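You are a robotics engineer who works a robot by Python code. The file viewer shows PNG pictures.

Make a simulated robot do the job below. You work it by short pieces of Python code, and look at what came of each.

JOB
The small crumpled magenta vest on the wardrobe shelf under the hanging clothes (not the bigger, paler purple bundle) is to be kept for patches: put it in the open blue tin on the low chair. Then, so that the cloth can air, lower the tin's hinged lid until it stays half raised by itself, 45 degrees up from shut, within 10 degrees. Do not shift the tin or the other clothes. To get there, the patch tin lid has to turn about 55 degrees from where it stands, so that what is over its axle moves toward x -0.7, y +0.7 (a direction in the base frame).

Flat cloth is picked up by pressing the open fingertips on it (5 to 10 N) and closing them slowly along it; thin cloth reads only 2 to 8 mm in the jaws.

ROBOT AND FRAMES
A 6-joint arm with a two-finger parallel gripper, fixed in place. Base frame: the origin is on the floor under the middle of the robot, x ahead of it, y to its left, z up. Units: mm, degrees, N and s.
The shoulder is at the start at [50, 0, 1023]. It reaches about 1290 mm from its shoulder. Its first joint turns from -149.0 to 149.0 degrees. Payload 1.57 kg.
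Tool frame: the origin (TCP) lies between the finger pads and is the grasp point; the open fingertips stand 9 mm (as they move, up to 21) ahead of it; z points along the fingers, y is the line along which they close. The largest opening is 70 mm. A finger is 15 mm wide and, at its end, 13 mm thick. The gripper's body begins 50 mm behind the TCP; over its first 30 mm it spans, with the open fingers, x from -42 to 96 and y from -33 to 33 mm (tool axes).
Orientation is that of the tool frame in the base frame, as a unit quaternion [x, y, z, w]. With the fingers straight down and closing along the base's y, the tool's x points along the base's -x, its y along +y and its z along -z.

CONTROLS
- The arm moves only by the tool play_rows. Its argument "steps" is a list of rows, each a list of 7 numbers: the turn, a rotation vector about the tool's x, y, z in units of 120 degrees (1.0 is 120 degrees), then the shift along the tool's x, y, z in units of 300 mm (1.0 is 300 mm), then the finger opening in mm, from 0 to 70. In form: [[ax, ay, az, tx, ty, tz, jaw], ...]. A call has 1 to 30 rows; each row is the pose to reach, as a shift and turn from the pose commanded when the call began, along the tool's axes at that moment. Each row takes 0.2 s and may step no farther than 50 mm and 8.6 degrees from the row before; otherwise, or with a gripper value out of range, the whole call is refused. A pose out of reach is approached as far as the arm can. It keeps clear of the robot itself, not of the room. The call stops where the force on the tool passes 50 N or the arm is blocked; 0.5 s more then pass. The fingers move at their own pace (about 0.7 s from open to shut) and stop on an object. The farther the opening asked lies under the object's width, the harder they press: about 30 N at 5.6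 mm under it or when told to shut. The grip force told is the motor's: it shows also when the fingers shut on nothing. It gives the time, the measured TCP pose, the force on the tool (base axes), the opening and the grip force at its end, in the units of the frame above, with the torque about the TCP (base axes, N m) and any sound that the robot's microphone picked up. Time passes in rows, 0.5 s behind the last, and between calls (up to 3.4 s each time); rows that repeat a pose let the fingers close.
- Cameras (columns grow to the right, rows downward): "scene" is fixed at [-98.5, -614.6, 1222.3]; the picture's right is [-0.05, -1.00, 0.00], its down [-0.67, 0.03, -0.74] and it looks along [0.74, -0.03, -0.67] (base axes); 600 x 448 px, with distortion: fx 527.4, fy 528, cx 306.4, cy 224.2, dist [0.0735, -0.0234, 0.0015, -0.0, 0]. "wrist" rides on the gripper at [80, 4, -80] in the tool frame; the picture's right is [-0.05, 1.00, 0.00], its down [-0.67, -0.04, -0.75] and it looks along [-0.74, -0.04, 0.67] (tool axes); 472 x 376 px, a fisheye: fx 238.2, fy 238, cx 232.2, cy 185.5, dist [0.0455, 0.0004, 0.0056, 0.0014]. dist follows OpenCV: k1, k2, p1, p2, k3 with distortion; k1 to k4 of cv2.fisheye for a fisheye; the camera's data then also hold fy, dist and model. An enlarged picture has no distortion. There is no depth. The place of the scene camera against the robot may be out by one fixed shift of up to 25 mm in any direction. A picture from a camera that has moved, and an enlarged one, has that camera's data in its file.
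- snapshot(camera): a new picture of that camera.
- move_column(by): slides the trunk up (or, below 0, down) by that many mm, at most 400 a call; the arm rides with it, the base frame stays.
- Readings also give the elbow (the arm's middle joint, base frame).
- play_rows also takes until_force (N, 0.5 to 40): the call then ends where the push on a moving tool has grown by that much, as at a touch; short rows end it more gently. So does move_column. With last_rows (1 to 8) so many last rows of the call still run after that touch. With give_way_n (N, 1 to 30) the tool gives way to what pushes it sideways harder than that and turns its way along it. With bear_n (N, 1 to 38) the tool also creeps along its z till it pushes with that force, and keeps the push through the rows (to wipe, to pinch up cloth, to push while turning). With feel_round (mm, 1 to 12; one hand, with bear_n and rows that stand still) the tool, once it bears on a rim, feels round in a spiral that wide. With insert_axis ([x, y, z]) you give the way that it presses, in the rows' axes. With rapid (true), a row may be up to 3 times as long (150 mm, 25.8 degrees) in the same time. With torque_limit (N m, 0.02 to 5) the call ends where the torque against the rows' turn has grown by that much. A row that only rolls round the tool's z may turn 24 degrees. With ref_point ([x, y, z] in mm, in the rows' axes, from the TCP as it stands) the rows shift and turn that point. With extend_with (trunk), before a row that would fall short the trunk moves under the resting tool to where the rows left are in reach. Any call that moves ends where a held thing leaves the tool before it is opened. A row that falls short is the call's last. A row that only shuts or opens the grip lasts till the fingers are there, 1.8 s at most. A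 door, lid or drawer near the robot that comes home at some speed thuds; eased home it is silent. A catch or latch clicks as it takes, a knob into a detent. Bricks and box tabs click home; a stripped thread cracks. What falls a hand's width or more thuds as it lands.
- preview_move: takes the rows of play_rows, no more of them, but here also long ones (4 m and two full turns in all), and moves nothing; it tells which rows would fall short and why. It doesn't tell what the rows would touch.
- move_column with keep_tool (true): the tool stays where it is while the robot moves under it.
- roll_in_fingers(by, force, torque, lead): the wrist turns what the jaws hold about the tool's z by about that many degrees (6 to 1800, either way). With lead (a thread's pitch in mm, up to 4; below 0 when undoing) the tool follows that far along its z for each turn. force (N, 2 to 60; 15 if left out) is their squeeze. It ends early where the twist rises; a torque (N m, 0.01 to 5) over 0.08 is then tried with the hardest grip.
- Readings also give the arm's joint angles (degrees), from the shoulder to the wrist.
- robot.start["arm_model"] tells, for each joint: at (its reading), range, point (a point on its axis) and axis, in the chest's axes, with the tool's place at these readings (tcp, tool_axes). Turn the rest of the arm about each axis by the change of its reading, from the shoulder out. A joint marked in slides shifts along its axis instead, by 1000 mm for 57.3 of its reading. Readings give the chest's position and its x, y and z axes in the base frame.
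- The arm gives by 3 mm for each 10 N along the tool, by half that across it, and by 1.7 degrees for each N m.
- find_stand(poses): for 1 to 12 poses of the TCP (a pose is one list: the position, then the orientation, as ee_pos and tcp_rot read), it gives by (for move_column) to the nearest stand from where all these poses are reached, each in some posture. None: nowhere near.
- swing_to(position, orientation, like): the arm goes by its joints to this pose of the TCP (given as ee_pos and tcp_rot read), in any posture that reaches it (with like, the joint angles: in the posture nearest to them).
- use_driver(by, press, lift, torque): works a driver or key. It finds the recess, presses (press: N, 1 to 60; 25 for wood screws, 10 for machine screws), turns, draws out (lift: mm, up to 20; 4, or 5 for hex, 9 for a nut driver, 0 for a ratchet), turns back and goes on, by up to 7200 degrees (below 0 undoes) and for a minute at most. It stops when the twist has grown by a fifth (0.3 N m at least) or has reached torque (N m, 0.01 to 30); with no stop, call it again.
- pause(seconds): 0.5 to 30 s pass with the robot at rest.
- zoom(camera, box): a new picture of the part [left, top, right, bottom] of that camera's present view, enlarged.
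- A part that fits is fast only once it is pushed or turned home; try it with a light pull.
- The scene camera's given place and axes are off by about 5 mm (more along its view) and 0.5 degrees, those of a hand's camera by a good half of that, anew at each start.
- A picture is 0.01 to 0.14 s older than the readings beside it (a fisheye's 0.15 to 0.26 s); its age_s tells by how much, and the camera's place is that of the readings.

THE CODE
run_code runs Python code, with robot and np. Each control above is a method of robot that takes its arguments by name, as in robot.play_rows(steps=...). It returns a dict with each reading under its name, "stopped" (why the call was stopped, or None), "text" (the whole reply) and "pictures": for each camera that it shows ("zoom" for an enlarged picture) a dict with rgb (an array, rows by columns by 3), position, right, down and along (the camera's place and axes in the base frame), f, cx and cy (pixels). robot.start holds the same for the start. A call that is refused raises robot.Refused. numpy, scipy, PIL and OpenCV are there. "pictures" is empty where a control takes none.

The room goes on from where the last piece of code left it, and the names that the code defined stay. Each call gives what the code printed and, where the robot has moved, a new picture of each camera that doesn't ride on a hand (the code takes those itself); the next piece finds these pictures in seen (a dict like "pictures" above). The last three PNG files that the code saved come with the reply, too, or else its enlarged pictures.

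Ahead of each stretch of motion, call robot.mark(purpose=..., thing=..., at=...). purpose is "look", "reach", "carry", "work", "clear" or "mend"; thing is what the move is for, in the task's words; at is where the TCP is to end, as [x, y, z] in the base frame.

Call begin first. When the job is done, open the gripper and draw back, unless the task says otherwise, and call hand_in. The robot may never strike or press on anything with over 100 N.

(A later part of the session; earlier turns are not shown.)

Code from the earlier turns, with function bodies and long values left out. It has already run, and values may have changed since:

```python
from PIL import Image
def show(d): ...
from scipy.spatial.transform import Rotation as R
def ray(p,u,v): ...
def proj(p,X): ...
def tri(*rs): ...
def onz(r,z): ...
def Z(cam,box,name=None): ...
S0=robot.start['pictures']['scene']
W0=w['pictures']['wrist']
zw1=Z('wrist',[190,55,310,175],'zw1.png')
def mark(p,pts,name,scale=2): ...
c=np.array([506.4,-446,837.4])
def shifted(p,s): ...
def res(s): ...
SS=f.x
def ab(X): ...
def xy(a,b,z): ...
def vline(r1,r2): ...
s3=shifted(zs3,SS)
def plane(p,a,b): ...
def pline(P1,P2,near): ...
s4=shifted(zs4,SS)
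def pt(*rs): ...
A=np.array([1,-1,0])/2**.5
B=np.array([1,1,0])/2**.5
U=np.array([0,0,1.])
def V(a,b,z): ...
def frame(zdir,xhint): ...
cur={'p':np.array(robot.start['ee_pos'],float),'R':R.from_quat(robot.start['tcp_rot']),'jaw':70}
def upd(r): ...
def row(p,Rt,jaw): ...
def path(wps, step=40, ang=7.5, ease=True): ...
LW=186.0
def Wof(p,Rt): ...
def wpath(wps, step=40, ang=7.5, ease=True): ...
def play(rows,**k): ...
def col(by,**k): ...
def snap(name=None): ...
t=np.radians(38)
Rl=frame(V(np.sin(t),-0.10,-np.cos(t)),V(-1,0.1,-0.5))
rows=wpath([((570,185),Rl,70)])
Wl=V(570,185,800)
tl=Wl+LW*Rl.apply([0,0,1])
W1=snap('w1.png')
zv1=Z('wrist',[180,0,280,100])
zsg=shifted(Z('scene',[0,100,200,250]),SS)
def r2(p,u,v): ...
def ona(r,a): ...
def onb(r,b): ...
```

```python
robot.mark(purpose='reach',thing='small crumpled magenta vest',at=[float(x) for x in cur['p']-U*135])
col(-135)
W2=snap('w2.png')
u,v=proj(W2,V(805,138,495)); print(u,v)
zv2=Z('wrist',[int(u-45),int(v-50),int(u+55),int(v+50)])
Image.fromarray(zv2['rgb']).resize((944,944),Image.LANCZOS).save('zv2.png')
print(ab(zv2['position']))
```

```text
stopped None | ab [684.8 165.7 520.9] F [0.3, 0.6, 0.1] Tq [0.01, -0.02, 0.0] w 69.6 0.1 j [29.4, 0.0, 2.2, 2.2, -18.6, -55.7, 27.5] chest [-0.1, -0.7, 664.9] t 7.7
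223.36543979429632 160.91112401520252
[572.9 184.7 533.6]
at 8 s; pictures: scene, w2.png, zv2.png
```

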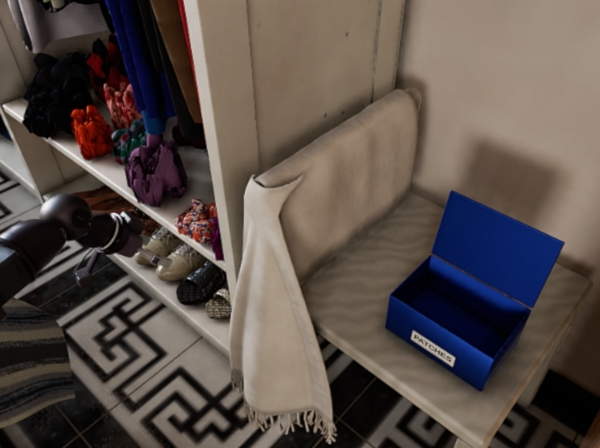

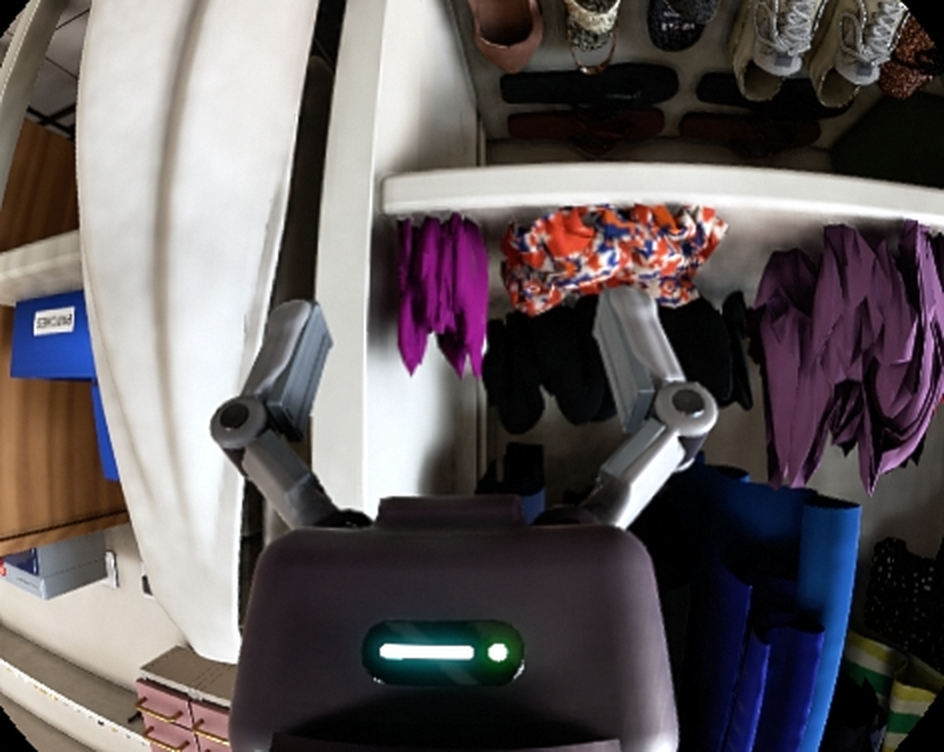

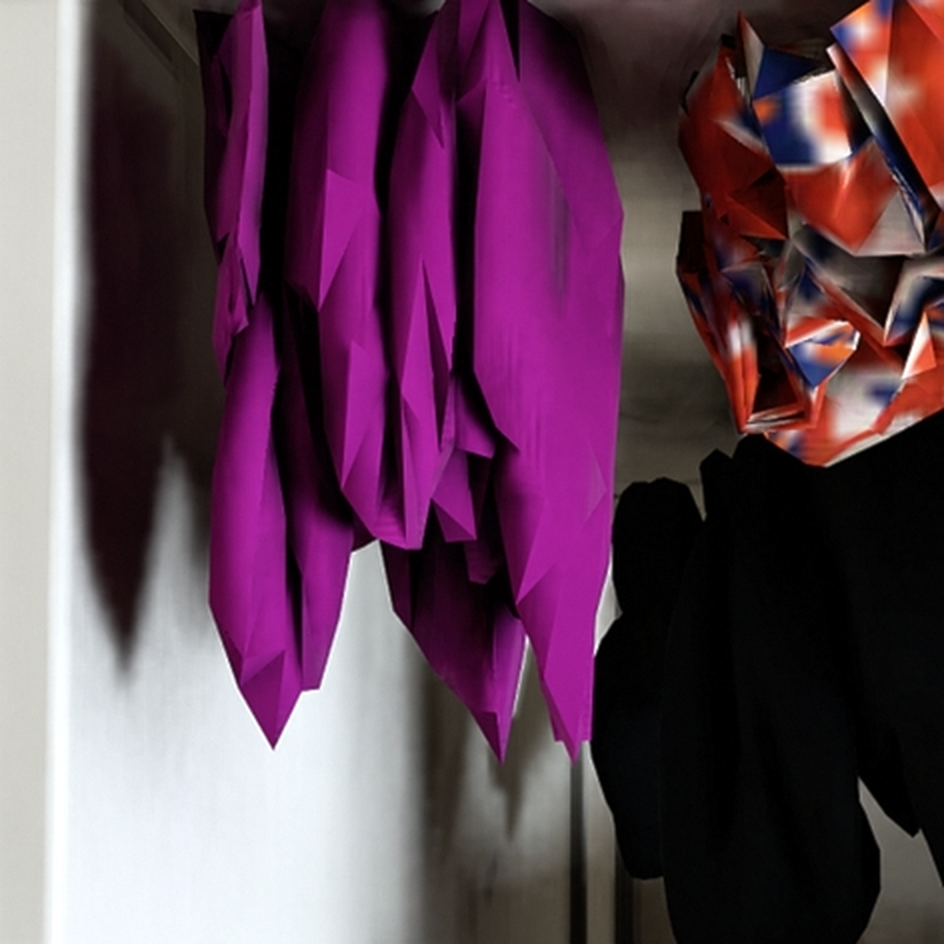

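```python
m={'topL':((325,678),(273,748)),'topM':((486,822),(502,762)),'topR':((540,757),(575,750)),'mid':((427,528),(418,548)),'mid2':((465,560),(475,540)),'f1':((377,228),(330,170)),'f2':((356,330),(318,308)),'f3':((432,315),(424,262)),
'f4':((500,595),(520,598)),'R1':((574,350),(622,215)),'L2':((355,655),(318,688)),'pat1':((655,612),(742,432)),'pat2':((720,688),(822,465)),'pat3':((657,158),(740,12)),'pat4':((612,512),(677,270)),'pat5':((722,143),(828,50)),'f5':((498,468),(517,448)),'L0':((265,190),(194,10))}
VP={}
for k,(a,b) in m.items():
    X,e=tri(r2(zv1,*a),r2(zv2,*b)); VP[k]=X; print(k,ab(X),e)
zv3=Z('wrist',[150,60,250,160]); Image.fromarray(zv3['rgb']).resize((944,944),Image.LANCZOS).save('zv3.png')
for uv in [(50,900),(70,900),(60,20),(80,20),(210,600),(420,900),(575,900)]:
    print(uv,[ona(r2(zv2,*uv),a) for a in (785,790,810)],onb(r2(zv2,*uv),102))
```

```text
topL [797.6 122.3 523.4] [0.2, 0.2]
topM [843.9 139.4 523.2] [0.0, 0.0]
topR [825.7 151.4 522.5] [0.1, 0.1]
mid [796.9 138.2 502.1] [0.0, 0.0]
mid2 [808.1 142.1 499.8] [0.1, 0.1]
f1 [785.2 132.  464.5] [0.9, 0.9]
f2 [786.9 129.5 478.3] [0.0, 0.0]
f3 [792.8 139.6 472.3] [0.1, 0.1]
f4 [807.5 147.5 506.5] [0.1, 0.1]
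R1 [815.2 158.2 461.6] [0.2, 0.2]
L2 [803.3 125.7 516.6] [0.0, 0.0]
pat1 [856.7 169.1 479.1] [0.3, 0.3]
pat2 [881.9 179.7 479.4] [0.4, 0.4]
pat3 [802.4 172.3 443.6] [0.1, 0.1]
pat4 [860.9 160.4 455.9] [0.0, 0.0]
pat5 [793.  182.1 451.8] [0.2, 0.2]
f5 [801.  148.2 490.9] [0.1, 0.1]
L0 [802.  110.9 439.8] [0.1, 0.1]
(50, 900) [array([785. , 102.1, 539.5]), array([790. , 100.2, 539.7]), array([810. ,  92.4, 540.2])] [785.3 102.  539.6]
(70, 900) [array([785. , 104.3, 539.5]), array([790. , 102.4, 539.7]), array([810. ,  94.8, 540.2])] [791.  102.  539.7]
(60, 20) [array([785. , 101.8, 447. ]), array([790. ,  99.8, 444.9]), array([810. ,  92. , 436.8])] [784.4 102.  447.2]
(80, 20) [array([785. , 104. , 447.1]), array([790. , 102.1, 445.1]), array([810. ,  94.5, 436.9])] [790.2 102.  445. ]
(210, 600) [array([785. , 118.9, 508.8]), array([790. , 117.3, 508.2]), array([810. , 111.1, 505.8])] [839.3 102.  502.4]
(420, 900) [array([785. , 141. , 539.3]), array([790. , 140. , 539.4]), array([810. , 135.8, 540. ])] [974.2 102.  544.4]
(575, 900) [array([785. , 156.6, 539.2]), array([790. , 156. , 539.3]), array([810. , 153.3, 539.8])] [1197.9  102.   550.1]
at 8 s; pictures: zv3.png
```

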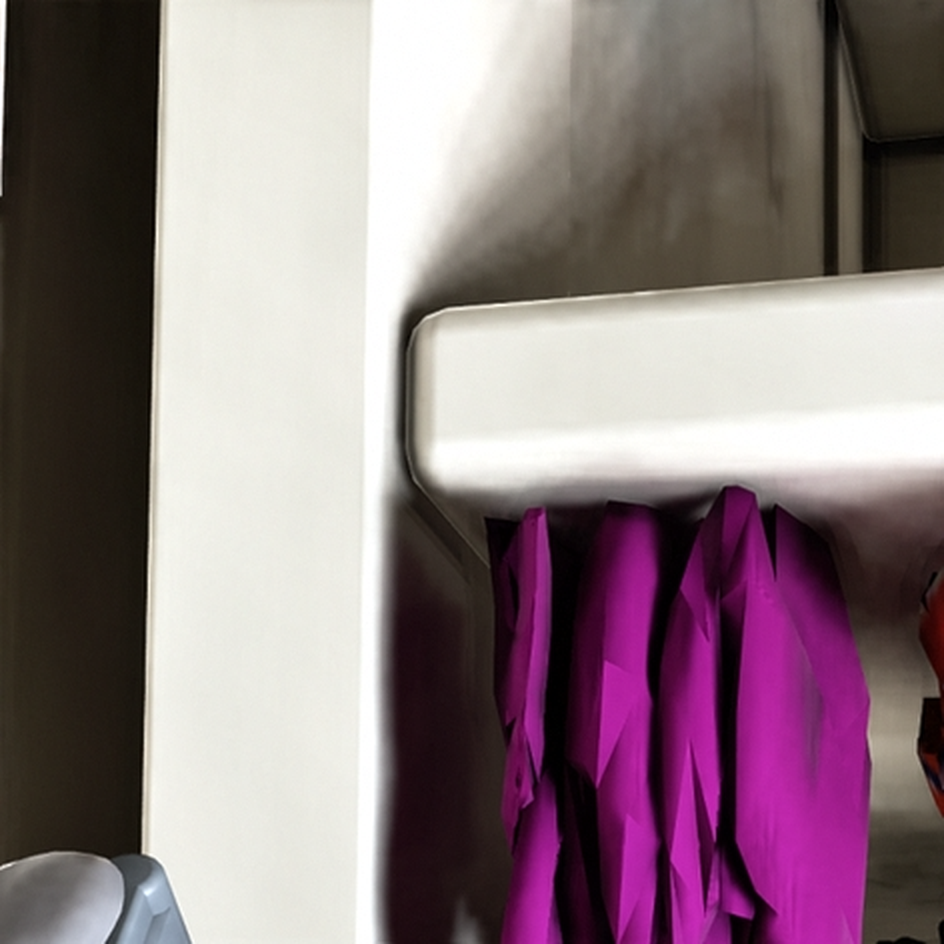

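```python
def tool(X,p=None,Rt=None):
    p=cur['p'] if p is None else p; Rt=cur['R'] if Rt is None else Rt
    return Rt.inv().apply(X-p).round(1)
R00=R.from_quat(robot.start['tcp_rot'])
for a,b in [((941,538),(236,413)),((287,561),(688,402))]:
    X,e=tri(r2(s4,*a),r2(W0,*b)); print('knuckle',tool(X,c,R00),e)
zf=Z('wrist',[95,135,195,235]); Image.fromarray(zf['rgb']).resize((944,944),Image.LANCZOS).save('zf.png')
# crops of the two front views side by side
a=Image.fromarray(zv1['rgb']).resize((944,944),Image.LANCZOS).crop((200,80,500,720)).resize((600,1280),Image.LANCZOS)
b=Image.fromarray(zv2['rgb']).resize((944,944),Image.LANCZOS).crop((150,130,450,770)).resize((600,1280),Image.LANCZOS)
im=Image.new('RGB',(1200,1280)); im.paste(a,(0,0)); im.paste(b,(600,0))
im=Image.fromarray((255*(np.array(im)/255)**0.7).astype(np.uint8)); im.save('cmp.png')
zsg2=shifted(Z('scene',[65,205,165,290]),SS); Image.fromarray((255*(zsg2['rgb']/255)**0.6).astype(np.uint8)).resize((1200,894),Image.LANCZOS).save('zsg2.png')
```

```text
knuckle [ 11.7 -43.9 -28.5] [1.1, 1.1]
knuckle [ 11.   44.8 -27.7] [0.4, 0.4]
at 8 s; pictures: zf.png, cmp.png, zsg2.png
```

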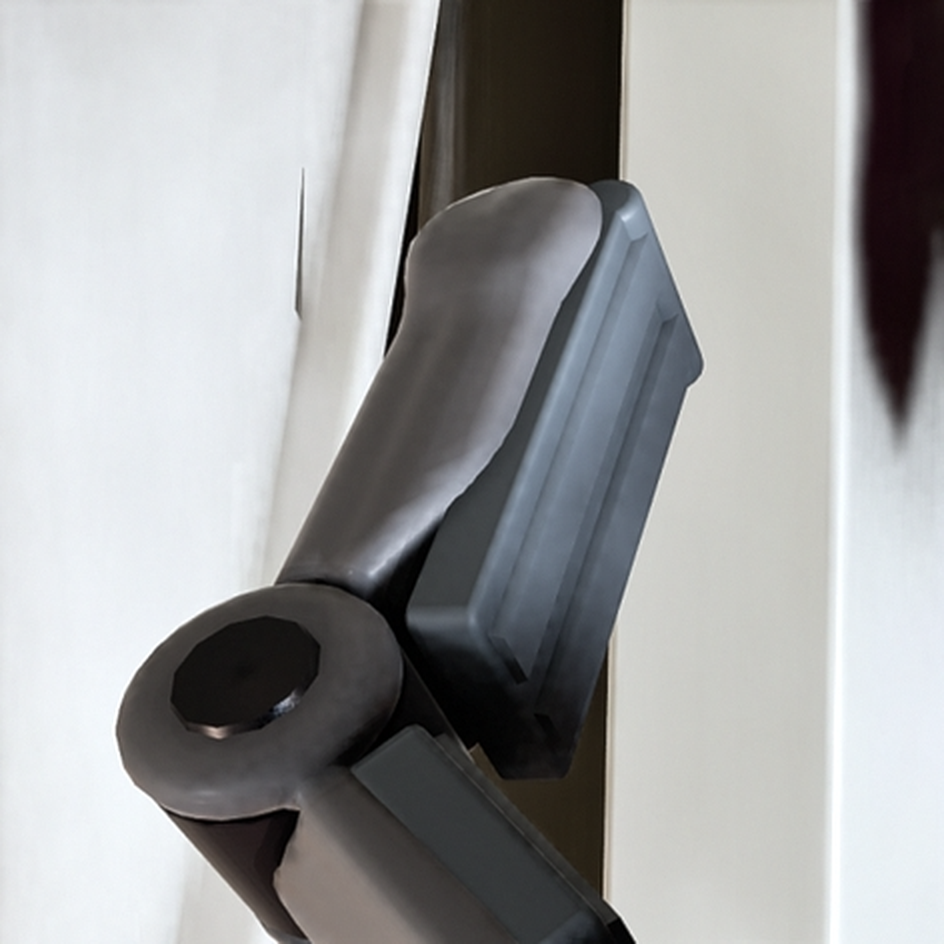

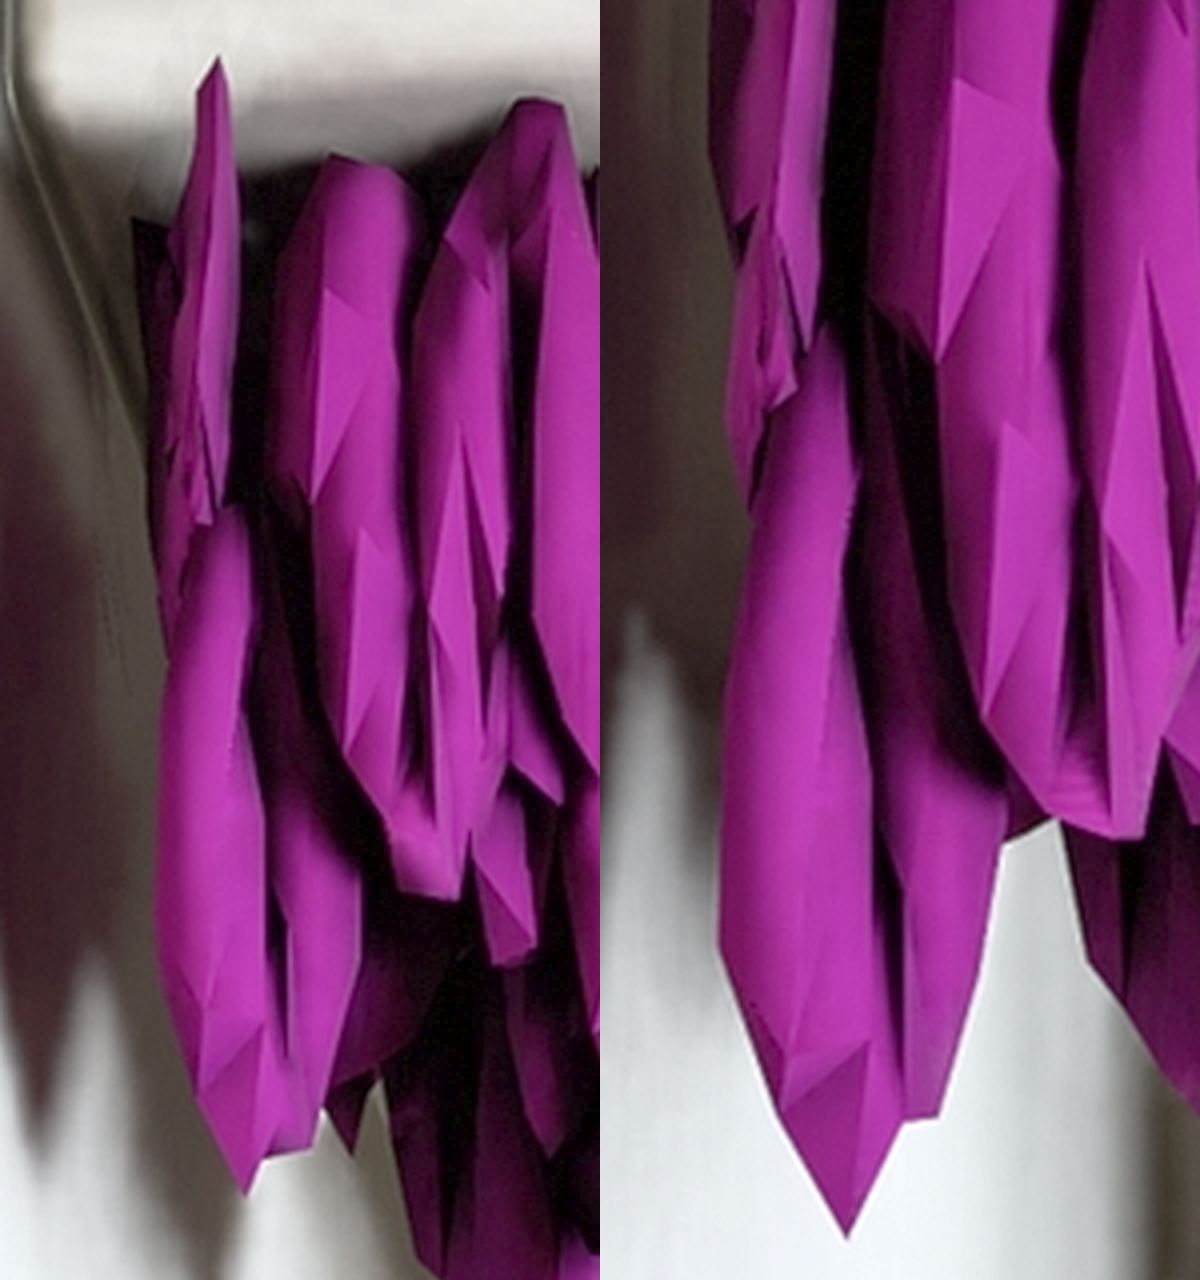

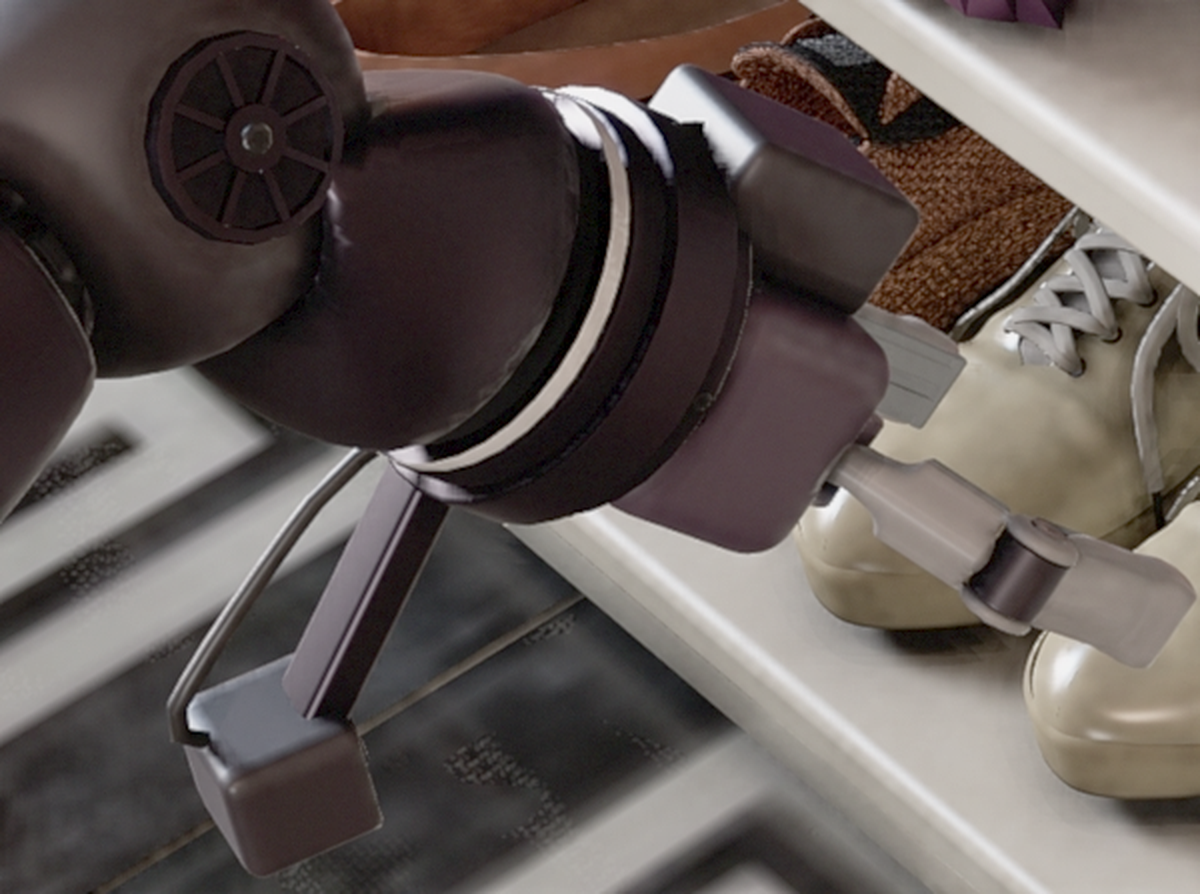

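```python
def ontool(r,x):
    o,d=r; o=cur['R'].inv().apply(o-cur['p']); d=cur['R'].inv().apply(d); return (o+d*(x-o[0])/d[0]).round(1)
for uv in [(632,185),(590,187),(540,178),(470,195),(415,238),(405,300),(385,355),(275,582),(478,615)]:
    print(uv,ontool(r2(zf,*uv),7.0))
print(ontool(r2(zf,118,730),10),ontool(r2(zf,703,368),-7))
for a,b in [((157,935),(120,945)),((160,700),(122,690)),((168,660),(150,515)),((205,523),(192,392)),((222,515),(207,348)),((200,1095),(182,1110)),((158,570),(125,410))]:
    X,e=tri(r2(zv1,200+a[0]/2,80+a[1]/2),r2(zv2,150+b[0]/2,130+b[1]/2)); print(ab(X),e)
X,e=tri(r2(zv1,309,108),r2(zv3,535,508)); print('tipB',ab(X),e)
X,e=tri(r2(zv1,467,130),r2(zv3,738,487)); print('tipA',ab(X),e)
X,e=tri(r2(zv1,207,130),r2(zv3,413,480)); print('shelf corner',ab(X),e)
# vest back outline in the first wrist view
for uv in [(92,308),(128,298),(150,282),(152,240),(162,195),(143,152)]:
    print(uv,[ab(onz(ray(zw1,*uv),zz)) for zz in (523,490,450)])
```

```text
(632, 185) [  7.  -36.5  11.4]
(590, 187) [  7.  -39.1  11.4]
(540, 178) [  7.  -42.5  12.4]
(470, 195) [  7.  -46.5  11.1]
(415, 238) [  7.  -48.8   7.2]
(405, 300) [  7.  -47.8   1.7]
(385, 355) [  7.  -47.6  -2.8]
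(275, 582) [  7.  -48.3 -19.2]
(478, 615) [  7.  -37.1 -21.8]
[ 10.  -50.5 -30.2] [ -7.  -35.5   9.5]
[788.8 117.7 508.6] [0.0, 0.0]
[781.6 119.9 496.4] [0.1, 0.1]
[791.7 117.8 485.3] [0.4, 0.4]
[785.5 122.1 480.3] [0.1, 0.1]
[788.3 122.3 477.3] [0.1, 0.1]
[795.2 119.2 516.8] [0.0, 0.0]
[789.2 117.5 480.2] [0.1, 0.1]
tipB [783.3 123.1 446.7] [0.2, 0.2]
tipA [796.9 144.1 440.1] [0.0, 0.0]
shelf corner [792.  104.9 438.7] [0.2, 0.2]
(92, 308) [array([840.6, 140. , 523. ]), array([859.7, 152.6, 490. ]), array([882.8, 167.9, 450. ])]
(128, 298) [array([821.8, 150.9, 523. ]), array([839.3, 164.5, 490. ]), array([860.5, 180.9, 450. ])]
(150, 282) [array([805.8, 153.3, 523. ]), array([821.9, 167. , 490. ]), array([841.6, 183.7, 450. ])]
(152, 240) [array([785.9, 137.2, 523. ]), array([800.4, 149.6, 490. ]), array([818.1, 164.7, 450. ])]
(162, 195) [array([763.8, 124.5, 523. ]), array([776.4, 135.8, 490. ]), array([791.8, 149.5, 450. ])]
(143, 152) [array([753.7, 102.9, 523. ]), array([765.4, 112.4, 490. ]), array([779.7, 124. , 450. ])]
at 8 s; pictures: none, as the robot has not moved
```

```python
for a,b in [((700,505),(790,347)),((745,490),(858,335)),((722,553),(812,386)),((790,483),(915,378)),((690,385),(785,238)),((660,500),(742,318))]:
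    X,e=tri(r2(zv1,*a),r2(zv2,*b)); print('pattern',ab(X),e)
t=np.radians(65); ph=np.radians(15)
Rg=frame(np.cos(ph)*V(np.sin(t),0,-np.cos(t))-np.sin(ph)*B, V(-np.cos(t),0,-np.sin(t)))
JG=54
zt,yt=Rg.apply([0,0,1]),Rg.apply([0,1,0])
pg=V(806,117.5,0)+JG/2*yt-14.5*zt; pg[2]=501
Wg=Wof(pg,Rg); print(ab(pg),ab(Wg))
robot.mark(purpose='reach',thing='small crumpled magenta vest',at=[float(x) for x in pg])
col(Wg[2]-Wof(cur['p'],cur['R'])[2])
wg=ab(Wg)
rows=wpath([((wg[0]-42,wg[1]),Rg,JG)],step=25,ang=6)
pv=robot.preview_move(steps=rows)['text']; print(len(rows),pv)
if 'every row' in pv:
    play(rows)
    W3=snap('w3.png')
    zv4=Z('wrist',[160,100,290,230]); Image.fromarray(zv4['rgb']).resize((944,944),Image.LANCZOS).save('zv4.png')
    print((Rg.inv()*cur['R']).as_rotvec(degrees=True))
```

```text
pattern [839.8 176.9 471.9] [0.6, 0.6]
pattern [838.6 185.  471. ] [0.3, 0.3]
pattern [848.  180.  475.1] [1.2, 1.2]
pattern [827.3 191.9 479. ] [0.7, 0.7]
pattern [824.3 176.4 462.5] [0.1, 0.1]
pattern [844.1 170.3 466.9] [0.2, 0.2]
[799.6 147.3 501. ] [636.8 195.5 576.9]
stopped None | ab [684.  165.7 431.1] F [0.9, -0.2, -0.1] Tq [0.03, -0.03, 0.03] w 69.6 0.1 j [29.3, 0.0, 2.1, 2.1, -18.6, -55.8, 27.6] chest [0.1, -0.2, 576.3] t 9.3
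6 every row is in reach
stopped None | ab [758.3 148.6 500.6] F [-0.1, -0.6, 0.5] Tq [0.02, 0.02, 0.0] w 54.0 0.2 j [29.0, 0.0, 2.9, 2.9, -50.1, -39.5, 50.4] chest [0.3, -1.1, 576.3] t 10.9
[-0.23692634 -0.16282713  0.11303814]
at 11 s; pictures: scene, w3.png, zv4.png
```

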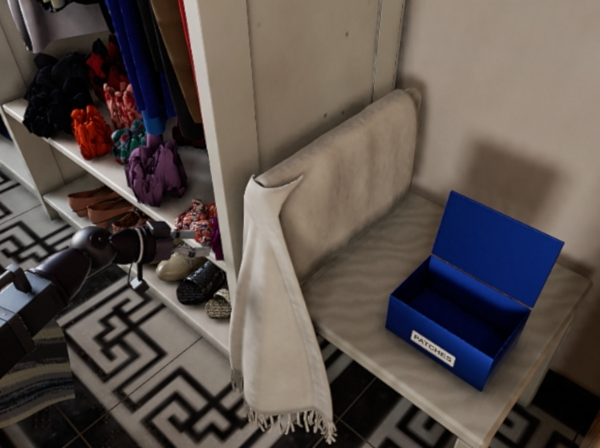

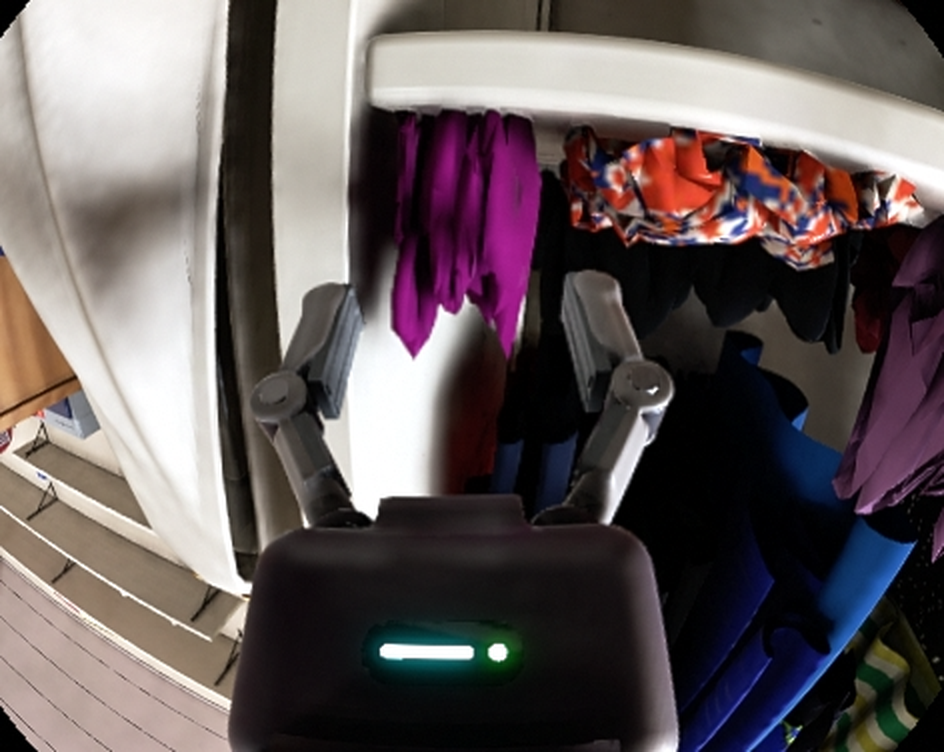

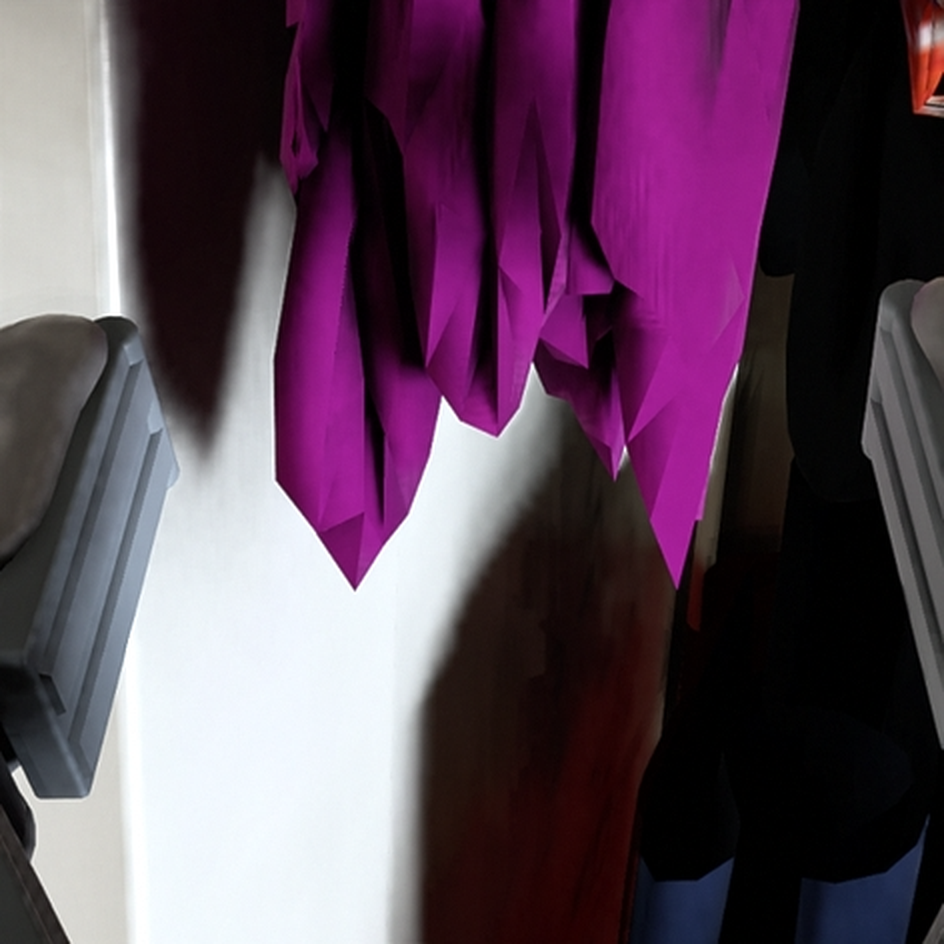

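```python
zf2=Z('wrist',[125,120,205,200]); Image.fromarray(zf2['rgb']).resize((944,944),Image.LANCZOS).save('zf2.png')
print('cam',ab(zv4['position']))
for nm,a,b in [('topL',(273,748),(356,590)),('kink',(210,602.5),(276,480)),('kink2',(211,475),(275,355)),('topM',(502,762),(614,480)),('mid',(418,548),(498,436))]:
    X,e=tri(r2(zv2,*a),r2(zv4,*b)); print(nm,ab(X),e)
for uv in [(90,100),(112,100),(100,280),(120,280)]:
    print('wall',ona(r2(zv4,*uv),785),ona(r2(zv4,*uv),790))
def w_(Xt): return ab(cur['p']+cur['R'].apply(Xt))
for uv,x in [((135,322),7),((180,470),-7),((885,285),7),((863,445),-7)]:
    Xt=ontool(r2(zv4,*uv),x); print(Xt,w_(Xt))
for uv in [(302,310),(305,295),(320,284),(253,395)]:
    Xt=ontool(r2(W3,*uv),7 if uv[1]<390 else 10); print(Xt,w_(Xt))
```

```text
cam [654.2 172.1 459.1]
topL [796.7 121.4 523.3] [0.9, 0.9]
kink [785.5 117.7 508.7] [1.0, 1.0]
kink2 [782.1 118.9 496.1] [0.8, 0.8]
topM [841.5 138.7 523.3] [1.1, 1.1]
mid [789.4 138.  502.9] [1.7, 1.7]
wall [785.  100.  476.7] [790.   97.2 477.4]
wall [785.  102.1 476.5] [790.   99.4 477.2]
wall [785.  100.1 492. ] [790.   97.4 493.3]
wall [785.  102.1 491.8] [790.   99.4 493.1]
[  7.  -30.9  18.9] [764.8 113.9 489.8]
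[ -7.  -30.2  17.6] [769.7 114.9 503. ]
[ 7.  25.6 19.5] [778.4 168.4 483.6]
[-7.  25.  17.5] [782.4 168.3 497.2]
[  7.  -43.    9.8] [754.  104.6 494.8]
[  7.  -43.8  15.9] [759.2 102.2 492.4]
[  7.  -40.5  20.3] [763.8 104.3 490.3]
[ 10.  -45.8 -20.7] [725.3 109.6 504.8]
at 11 s; pictures: zf2.png
```

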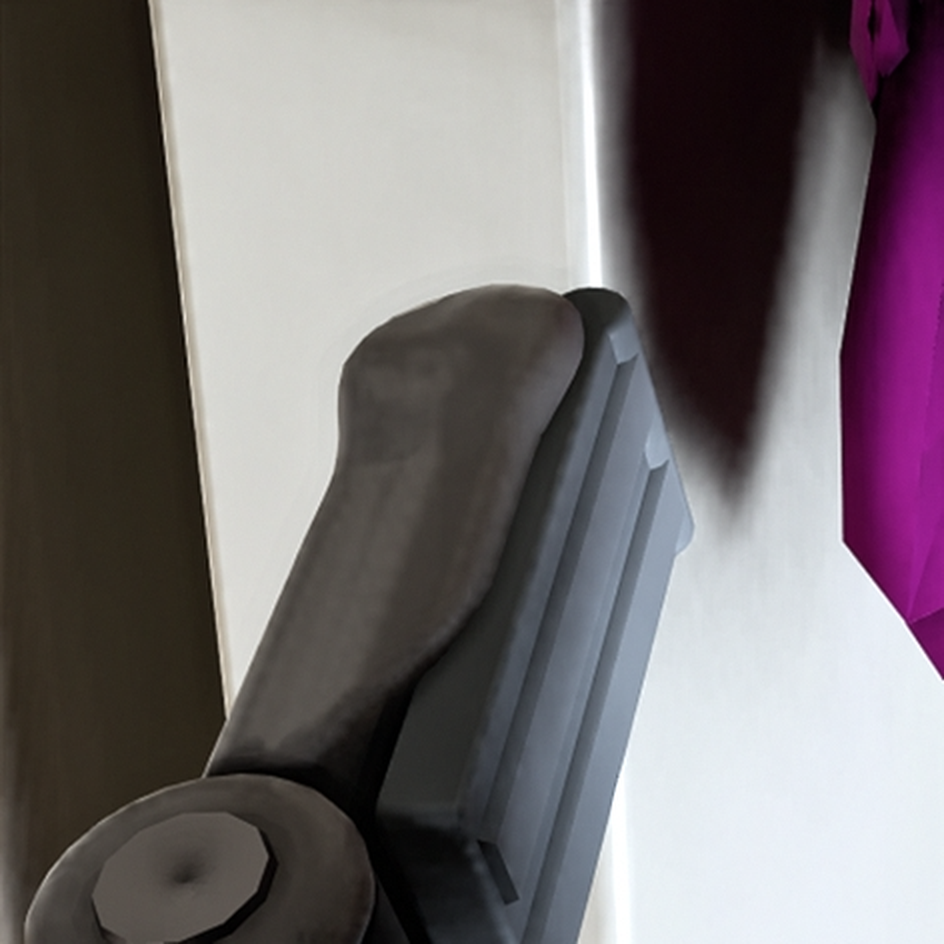

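```python
rows=[row(cur['p']+V(d,0.6*min(1,d/12),0),cur['R'],JG) for d in np.linspace(4.2,42,10)]
r=play(rows,until_force=4)
print(r['text'])
W4=snap('w4.png')
zv5=Z('wrist',[140,90,320,230]); Image.fromarray(zv5['rgb']).resize((944,944*zv5['rgb'].shape[0]//zv5['rgb'].shape[1]),Image.LANCZOS).save('zv5.png')
```

```text
stopped None | ab [800.2 147.7 500.4] F [-0.3, 0.7, 0.1] Tq [-0.01, 0.02, 0.0] w 54.0 0.5 j [30.1, 0.0, 4.1, 4.1, -48.9, -38.9, 49.0] chest [0.3, -0.0, 577.7] t 13.2
clock: 13.2
ee_pos: [670.3, -461.4, 500.4]
tcp_rot: [0.385, 0.747, -0.304, 0.449]
force: [-0.3, 0.7, 0.1]
torque: [-0.01, 0.02, 0.0]
width: 54.0
finger_force: 0.5
joint angles: [30.1, 0.0, 4.1, 4.1, -48.9, -38.9, 49.0]
elbow: [501.3, -260.0, 578.5]
joints allow a turn about the tool's z of: [120.0, -220.0]
trunk travel left (down, up): [-71.0, 899.0]
chest position: [0.3, -0.0, 577.7]
chest axes: [[1.0, 0.0002, 0.0001], [-0.0002, 1.0, 0.0], [-0.0001, 0.0, 1.0]]
at 13 s; pictures: scene, w4.png, zv5.png
```

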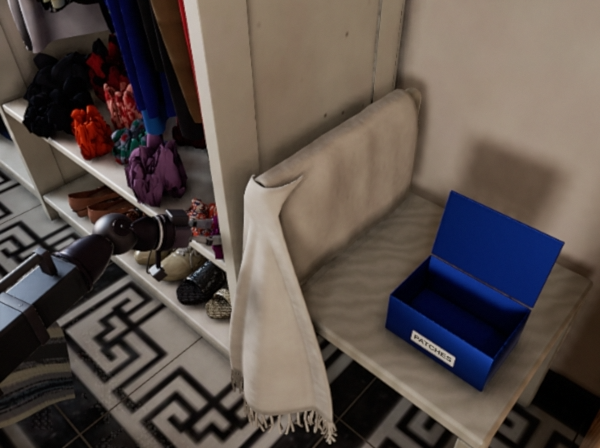

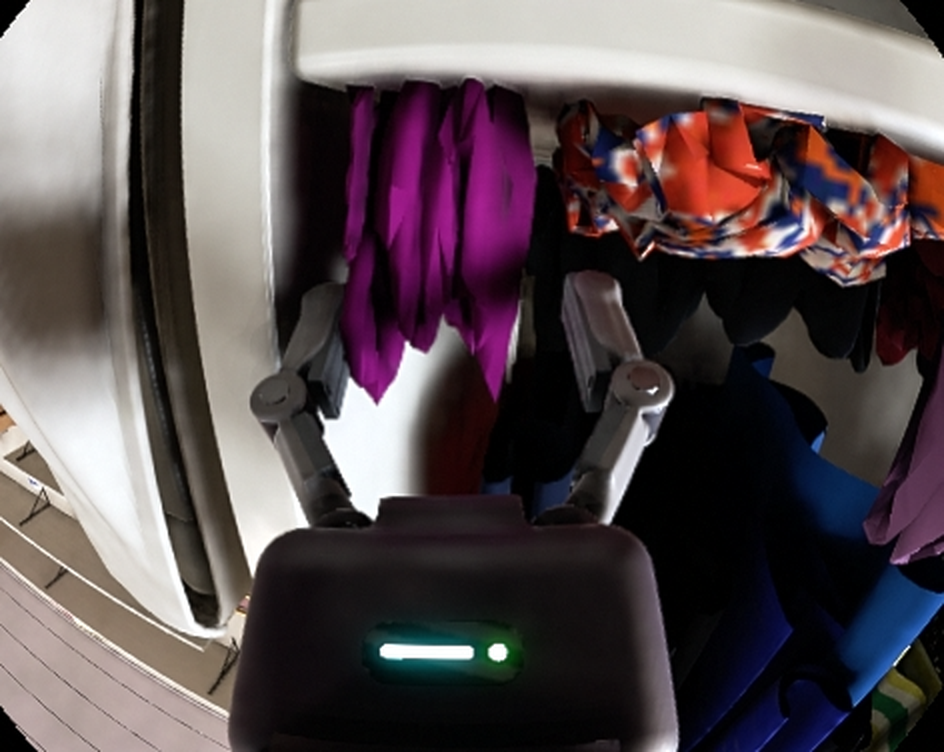

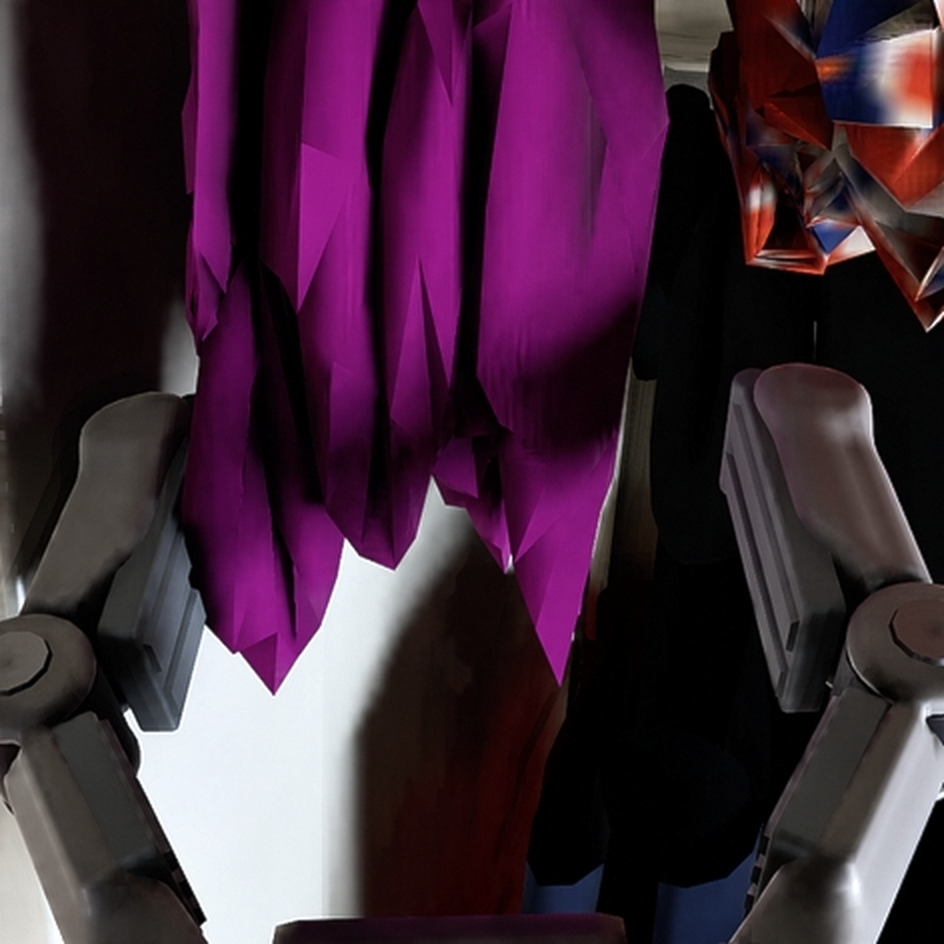

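```python
for k in ('topL','topM','mid','f1','f3','f4','R1'): print(k,(proj(zv5,VP[k])*944/zv5['rgb'].shape[1]).round())
p=cur['p'].copy();Rr=cur['R']
rows=[row(p+V(3,0.3,0),Rr,JG),row(p+V(6,0.3,0),Rr,JG),row(p+V(6,0.3,0),Rr,48),row(p+V(6,-1,0),Rr,42),row(p+V(6,-2,0),Rr,36),row(p+V(6,-2,0),Rr,28),row(p+V(6,-2,0),Rr,20),row(p+V(6,-2,0),Rr,20)]
r=play(rows)
W5=snap('w5.png')
```

```text
topL [233. 717.]
topM [487. 589.]
mid [369. 561.]
f1 [253. 155.]
f3 [375. 257.]
f4 [484. 579.]
R1 [639. 137.]
stopped None | ab [803.6 146.3 501. ] F [-0.9, 1.4, 9.2] Tq [-0.15, 0.08, 0.0] w 23.4 11.8 j [30.3, 0.0, 4.2, 4.2, -49.5, -38.5, 49.2] chest [-0.5, 0.4, 576.0] t 16.2
at 16 s; pictures: scene, w5.png
```

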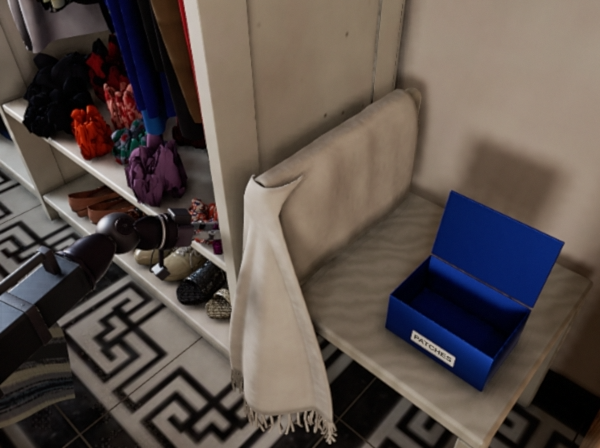

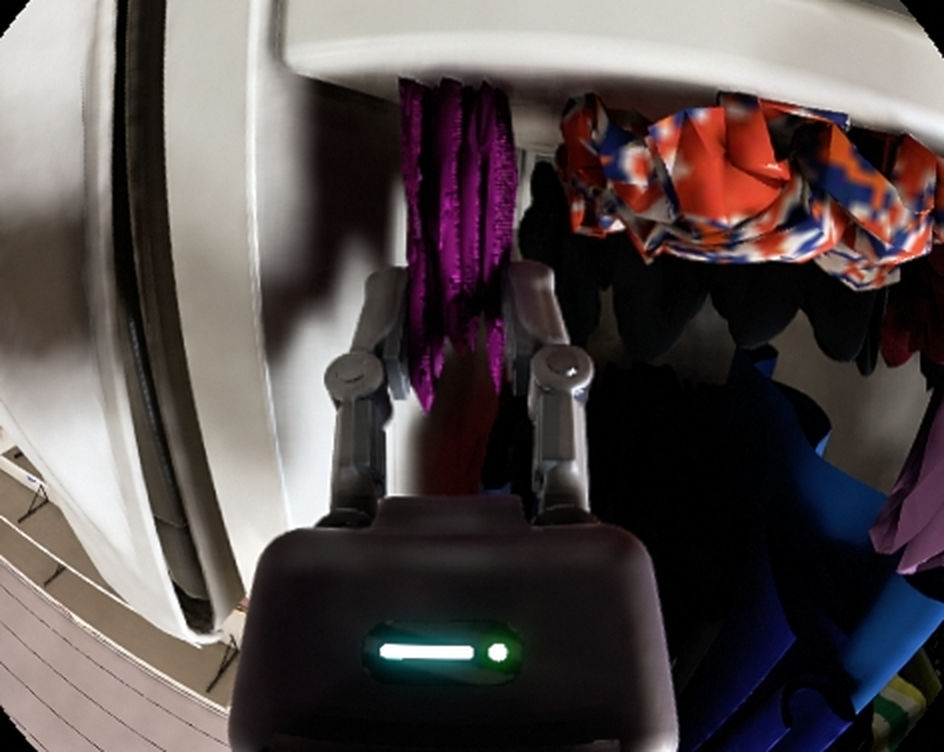

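```python
print('towel',[ab(tri(ray(shifted(S0,SS),*a),r2(W0,*b))[0]) for a,b in [((232,372),(440,36))]])
robot.mark(purpose='carry',thing='small crumpled magenta vest',at=[float(x) for x in V(952,-300,512)])
w0=ab(Wof(cur['p'],cur['R'])); Rr=cur['R']
def tiltup(d): return R.from_rotvec(-B*np.radians(d))*Rr
print(ab(tiltup(6).apply([0,0,100])))
cur['jaw']=20
r1=wpath([((w0[0]-7,w0[1]),tiltup(4),16)],step=6,ang=2,ease=False)
Wz=Wof(cur['p'],cur['R'])[2]
def wrow(a,b,Rt,jaw): return row(V(a,b,Wof(cur['p'],cur['R'])[2])+LW*Rt.apply([0,0,1]),Rt,jaw)
rows=[wrow(w0[0]-da,w0[1]+db,tiltup(d),j) for da,db,d,j in [(3,0,2,16),(9,0,4.5,16),(22,0,6,16),(42,0,6.5,16),(66,0,6.5,16),(88,0,6.5,16),(104,0,6.5,16),(112,0,6.5,16)]]
pv=robot.preview_move(steps=rows)['text']; print(pv)
if 'every row' in pv:
    r=play(rows)
    W6=snap('w6.png')
    zs6=shifted(Z('scene',[120,170,260,290]),SS); Image.fromarray((255*(zs6['rgb']/255)**0.7).astype(np.uint8)).resize((1200,894),Image.LANCZOS).save('zs6.png')
```

```text
towel [array([712.9,  33.8, 238.3])]
[ 91.5 -25.9 -31. ]
every row is in reach
stopped None | ab [701.2 145.5 518.9] F [0.3, 0.4, -0.9] Tq [0.03, 0.02, 0.01] w 20.9 19.1 j [27.2, 0.0, 1.2, 1.2, -59.8, -37.4, 60.3] chest [-0.2, 0.2, 575.8] t 18.2
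at 18 s; pictures: scene, w6.png, zs6.png
```

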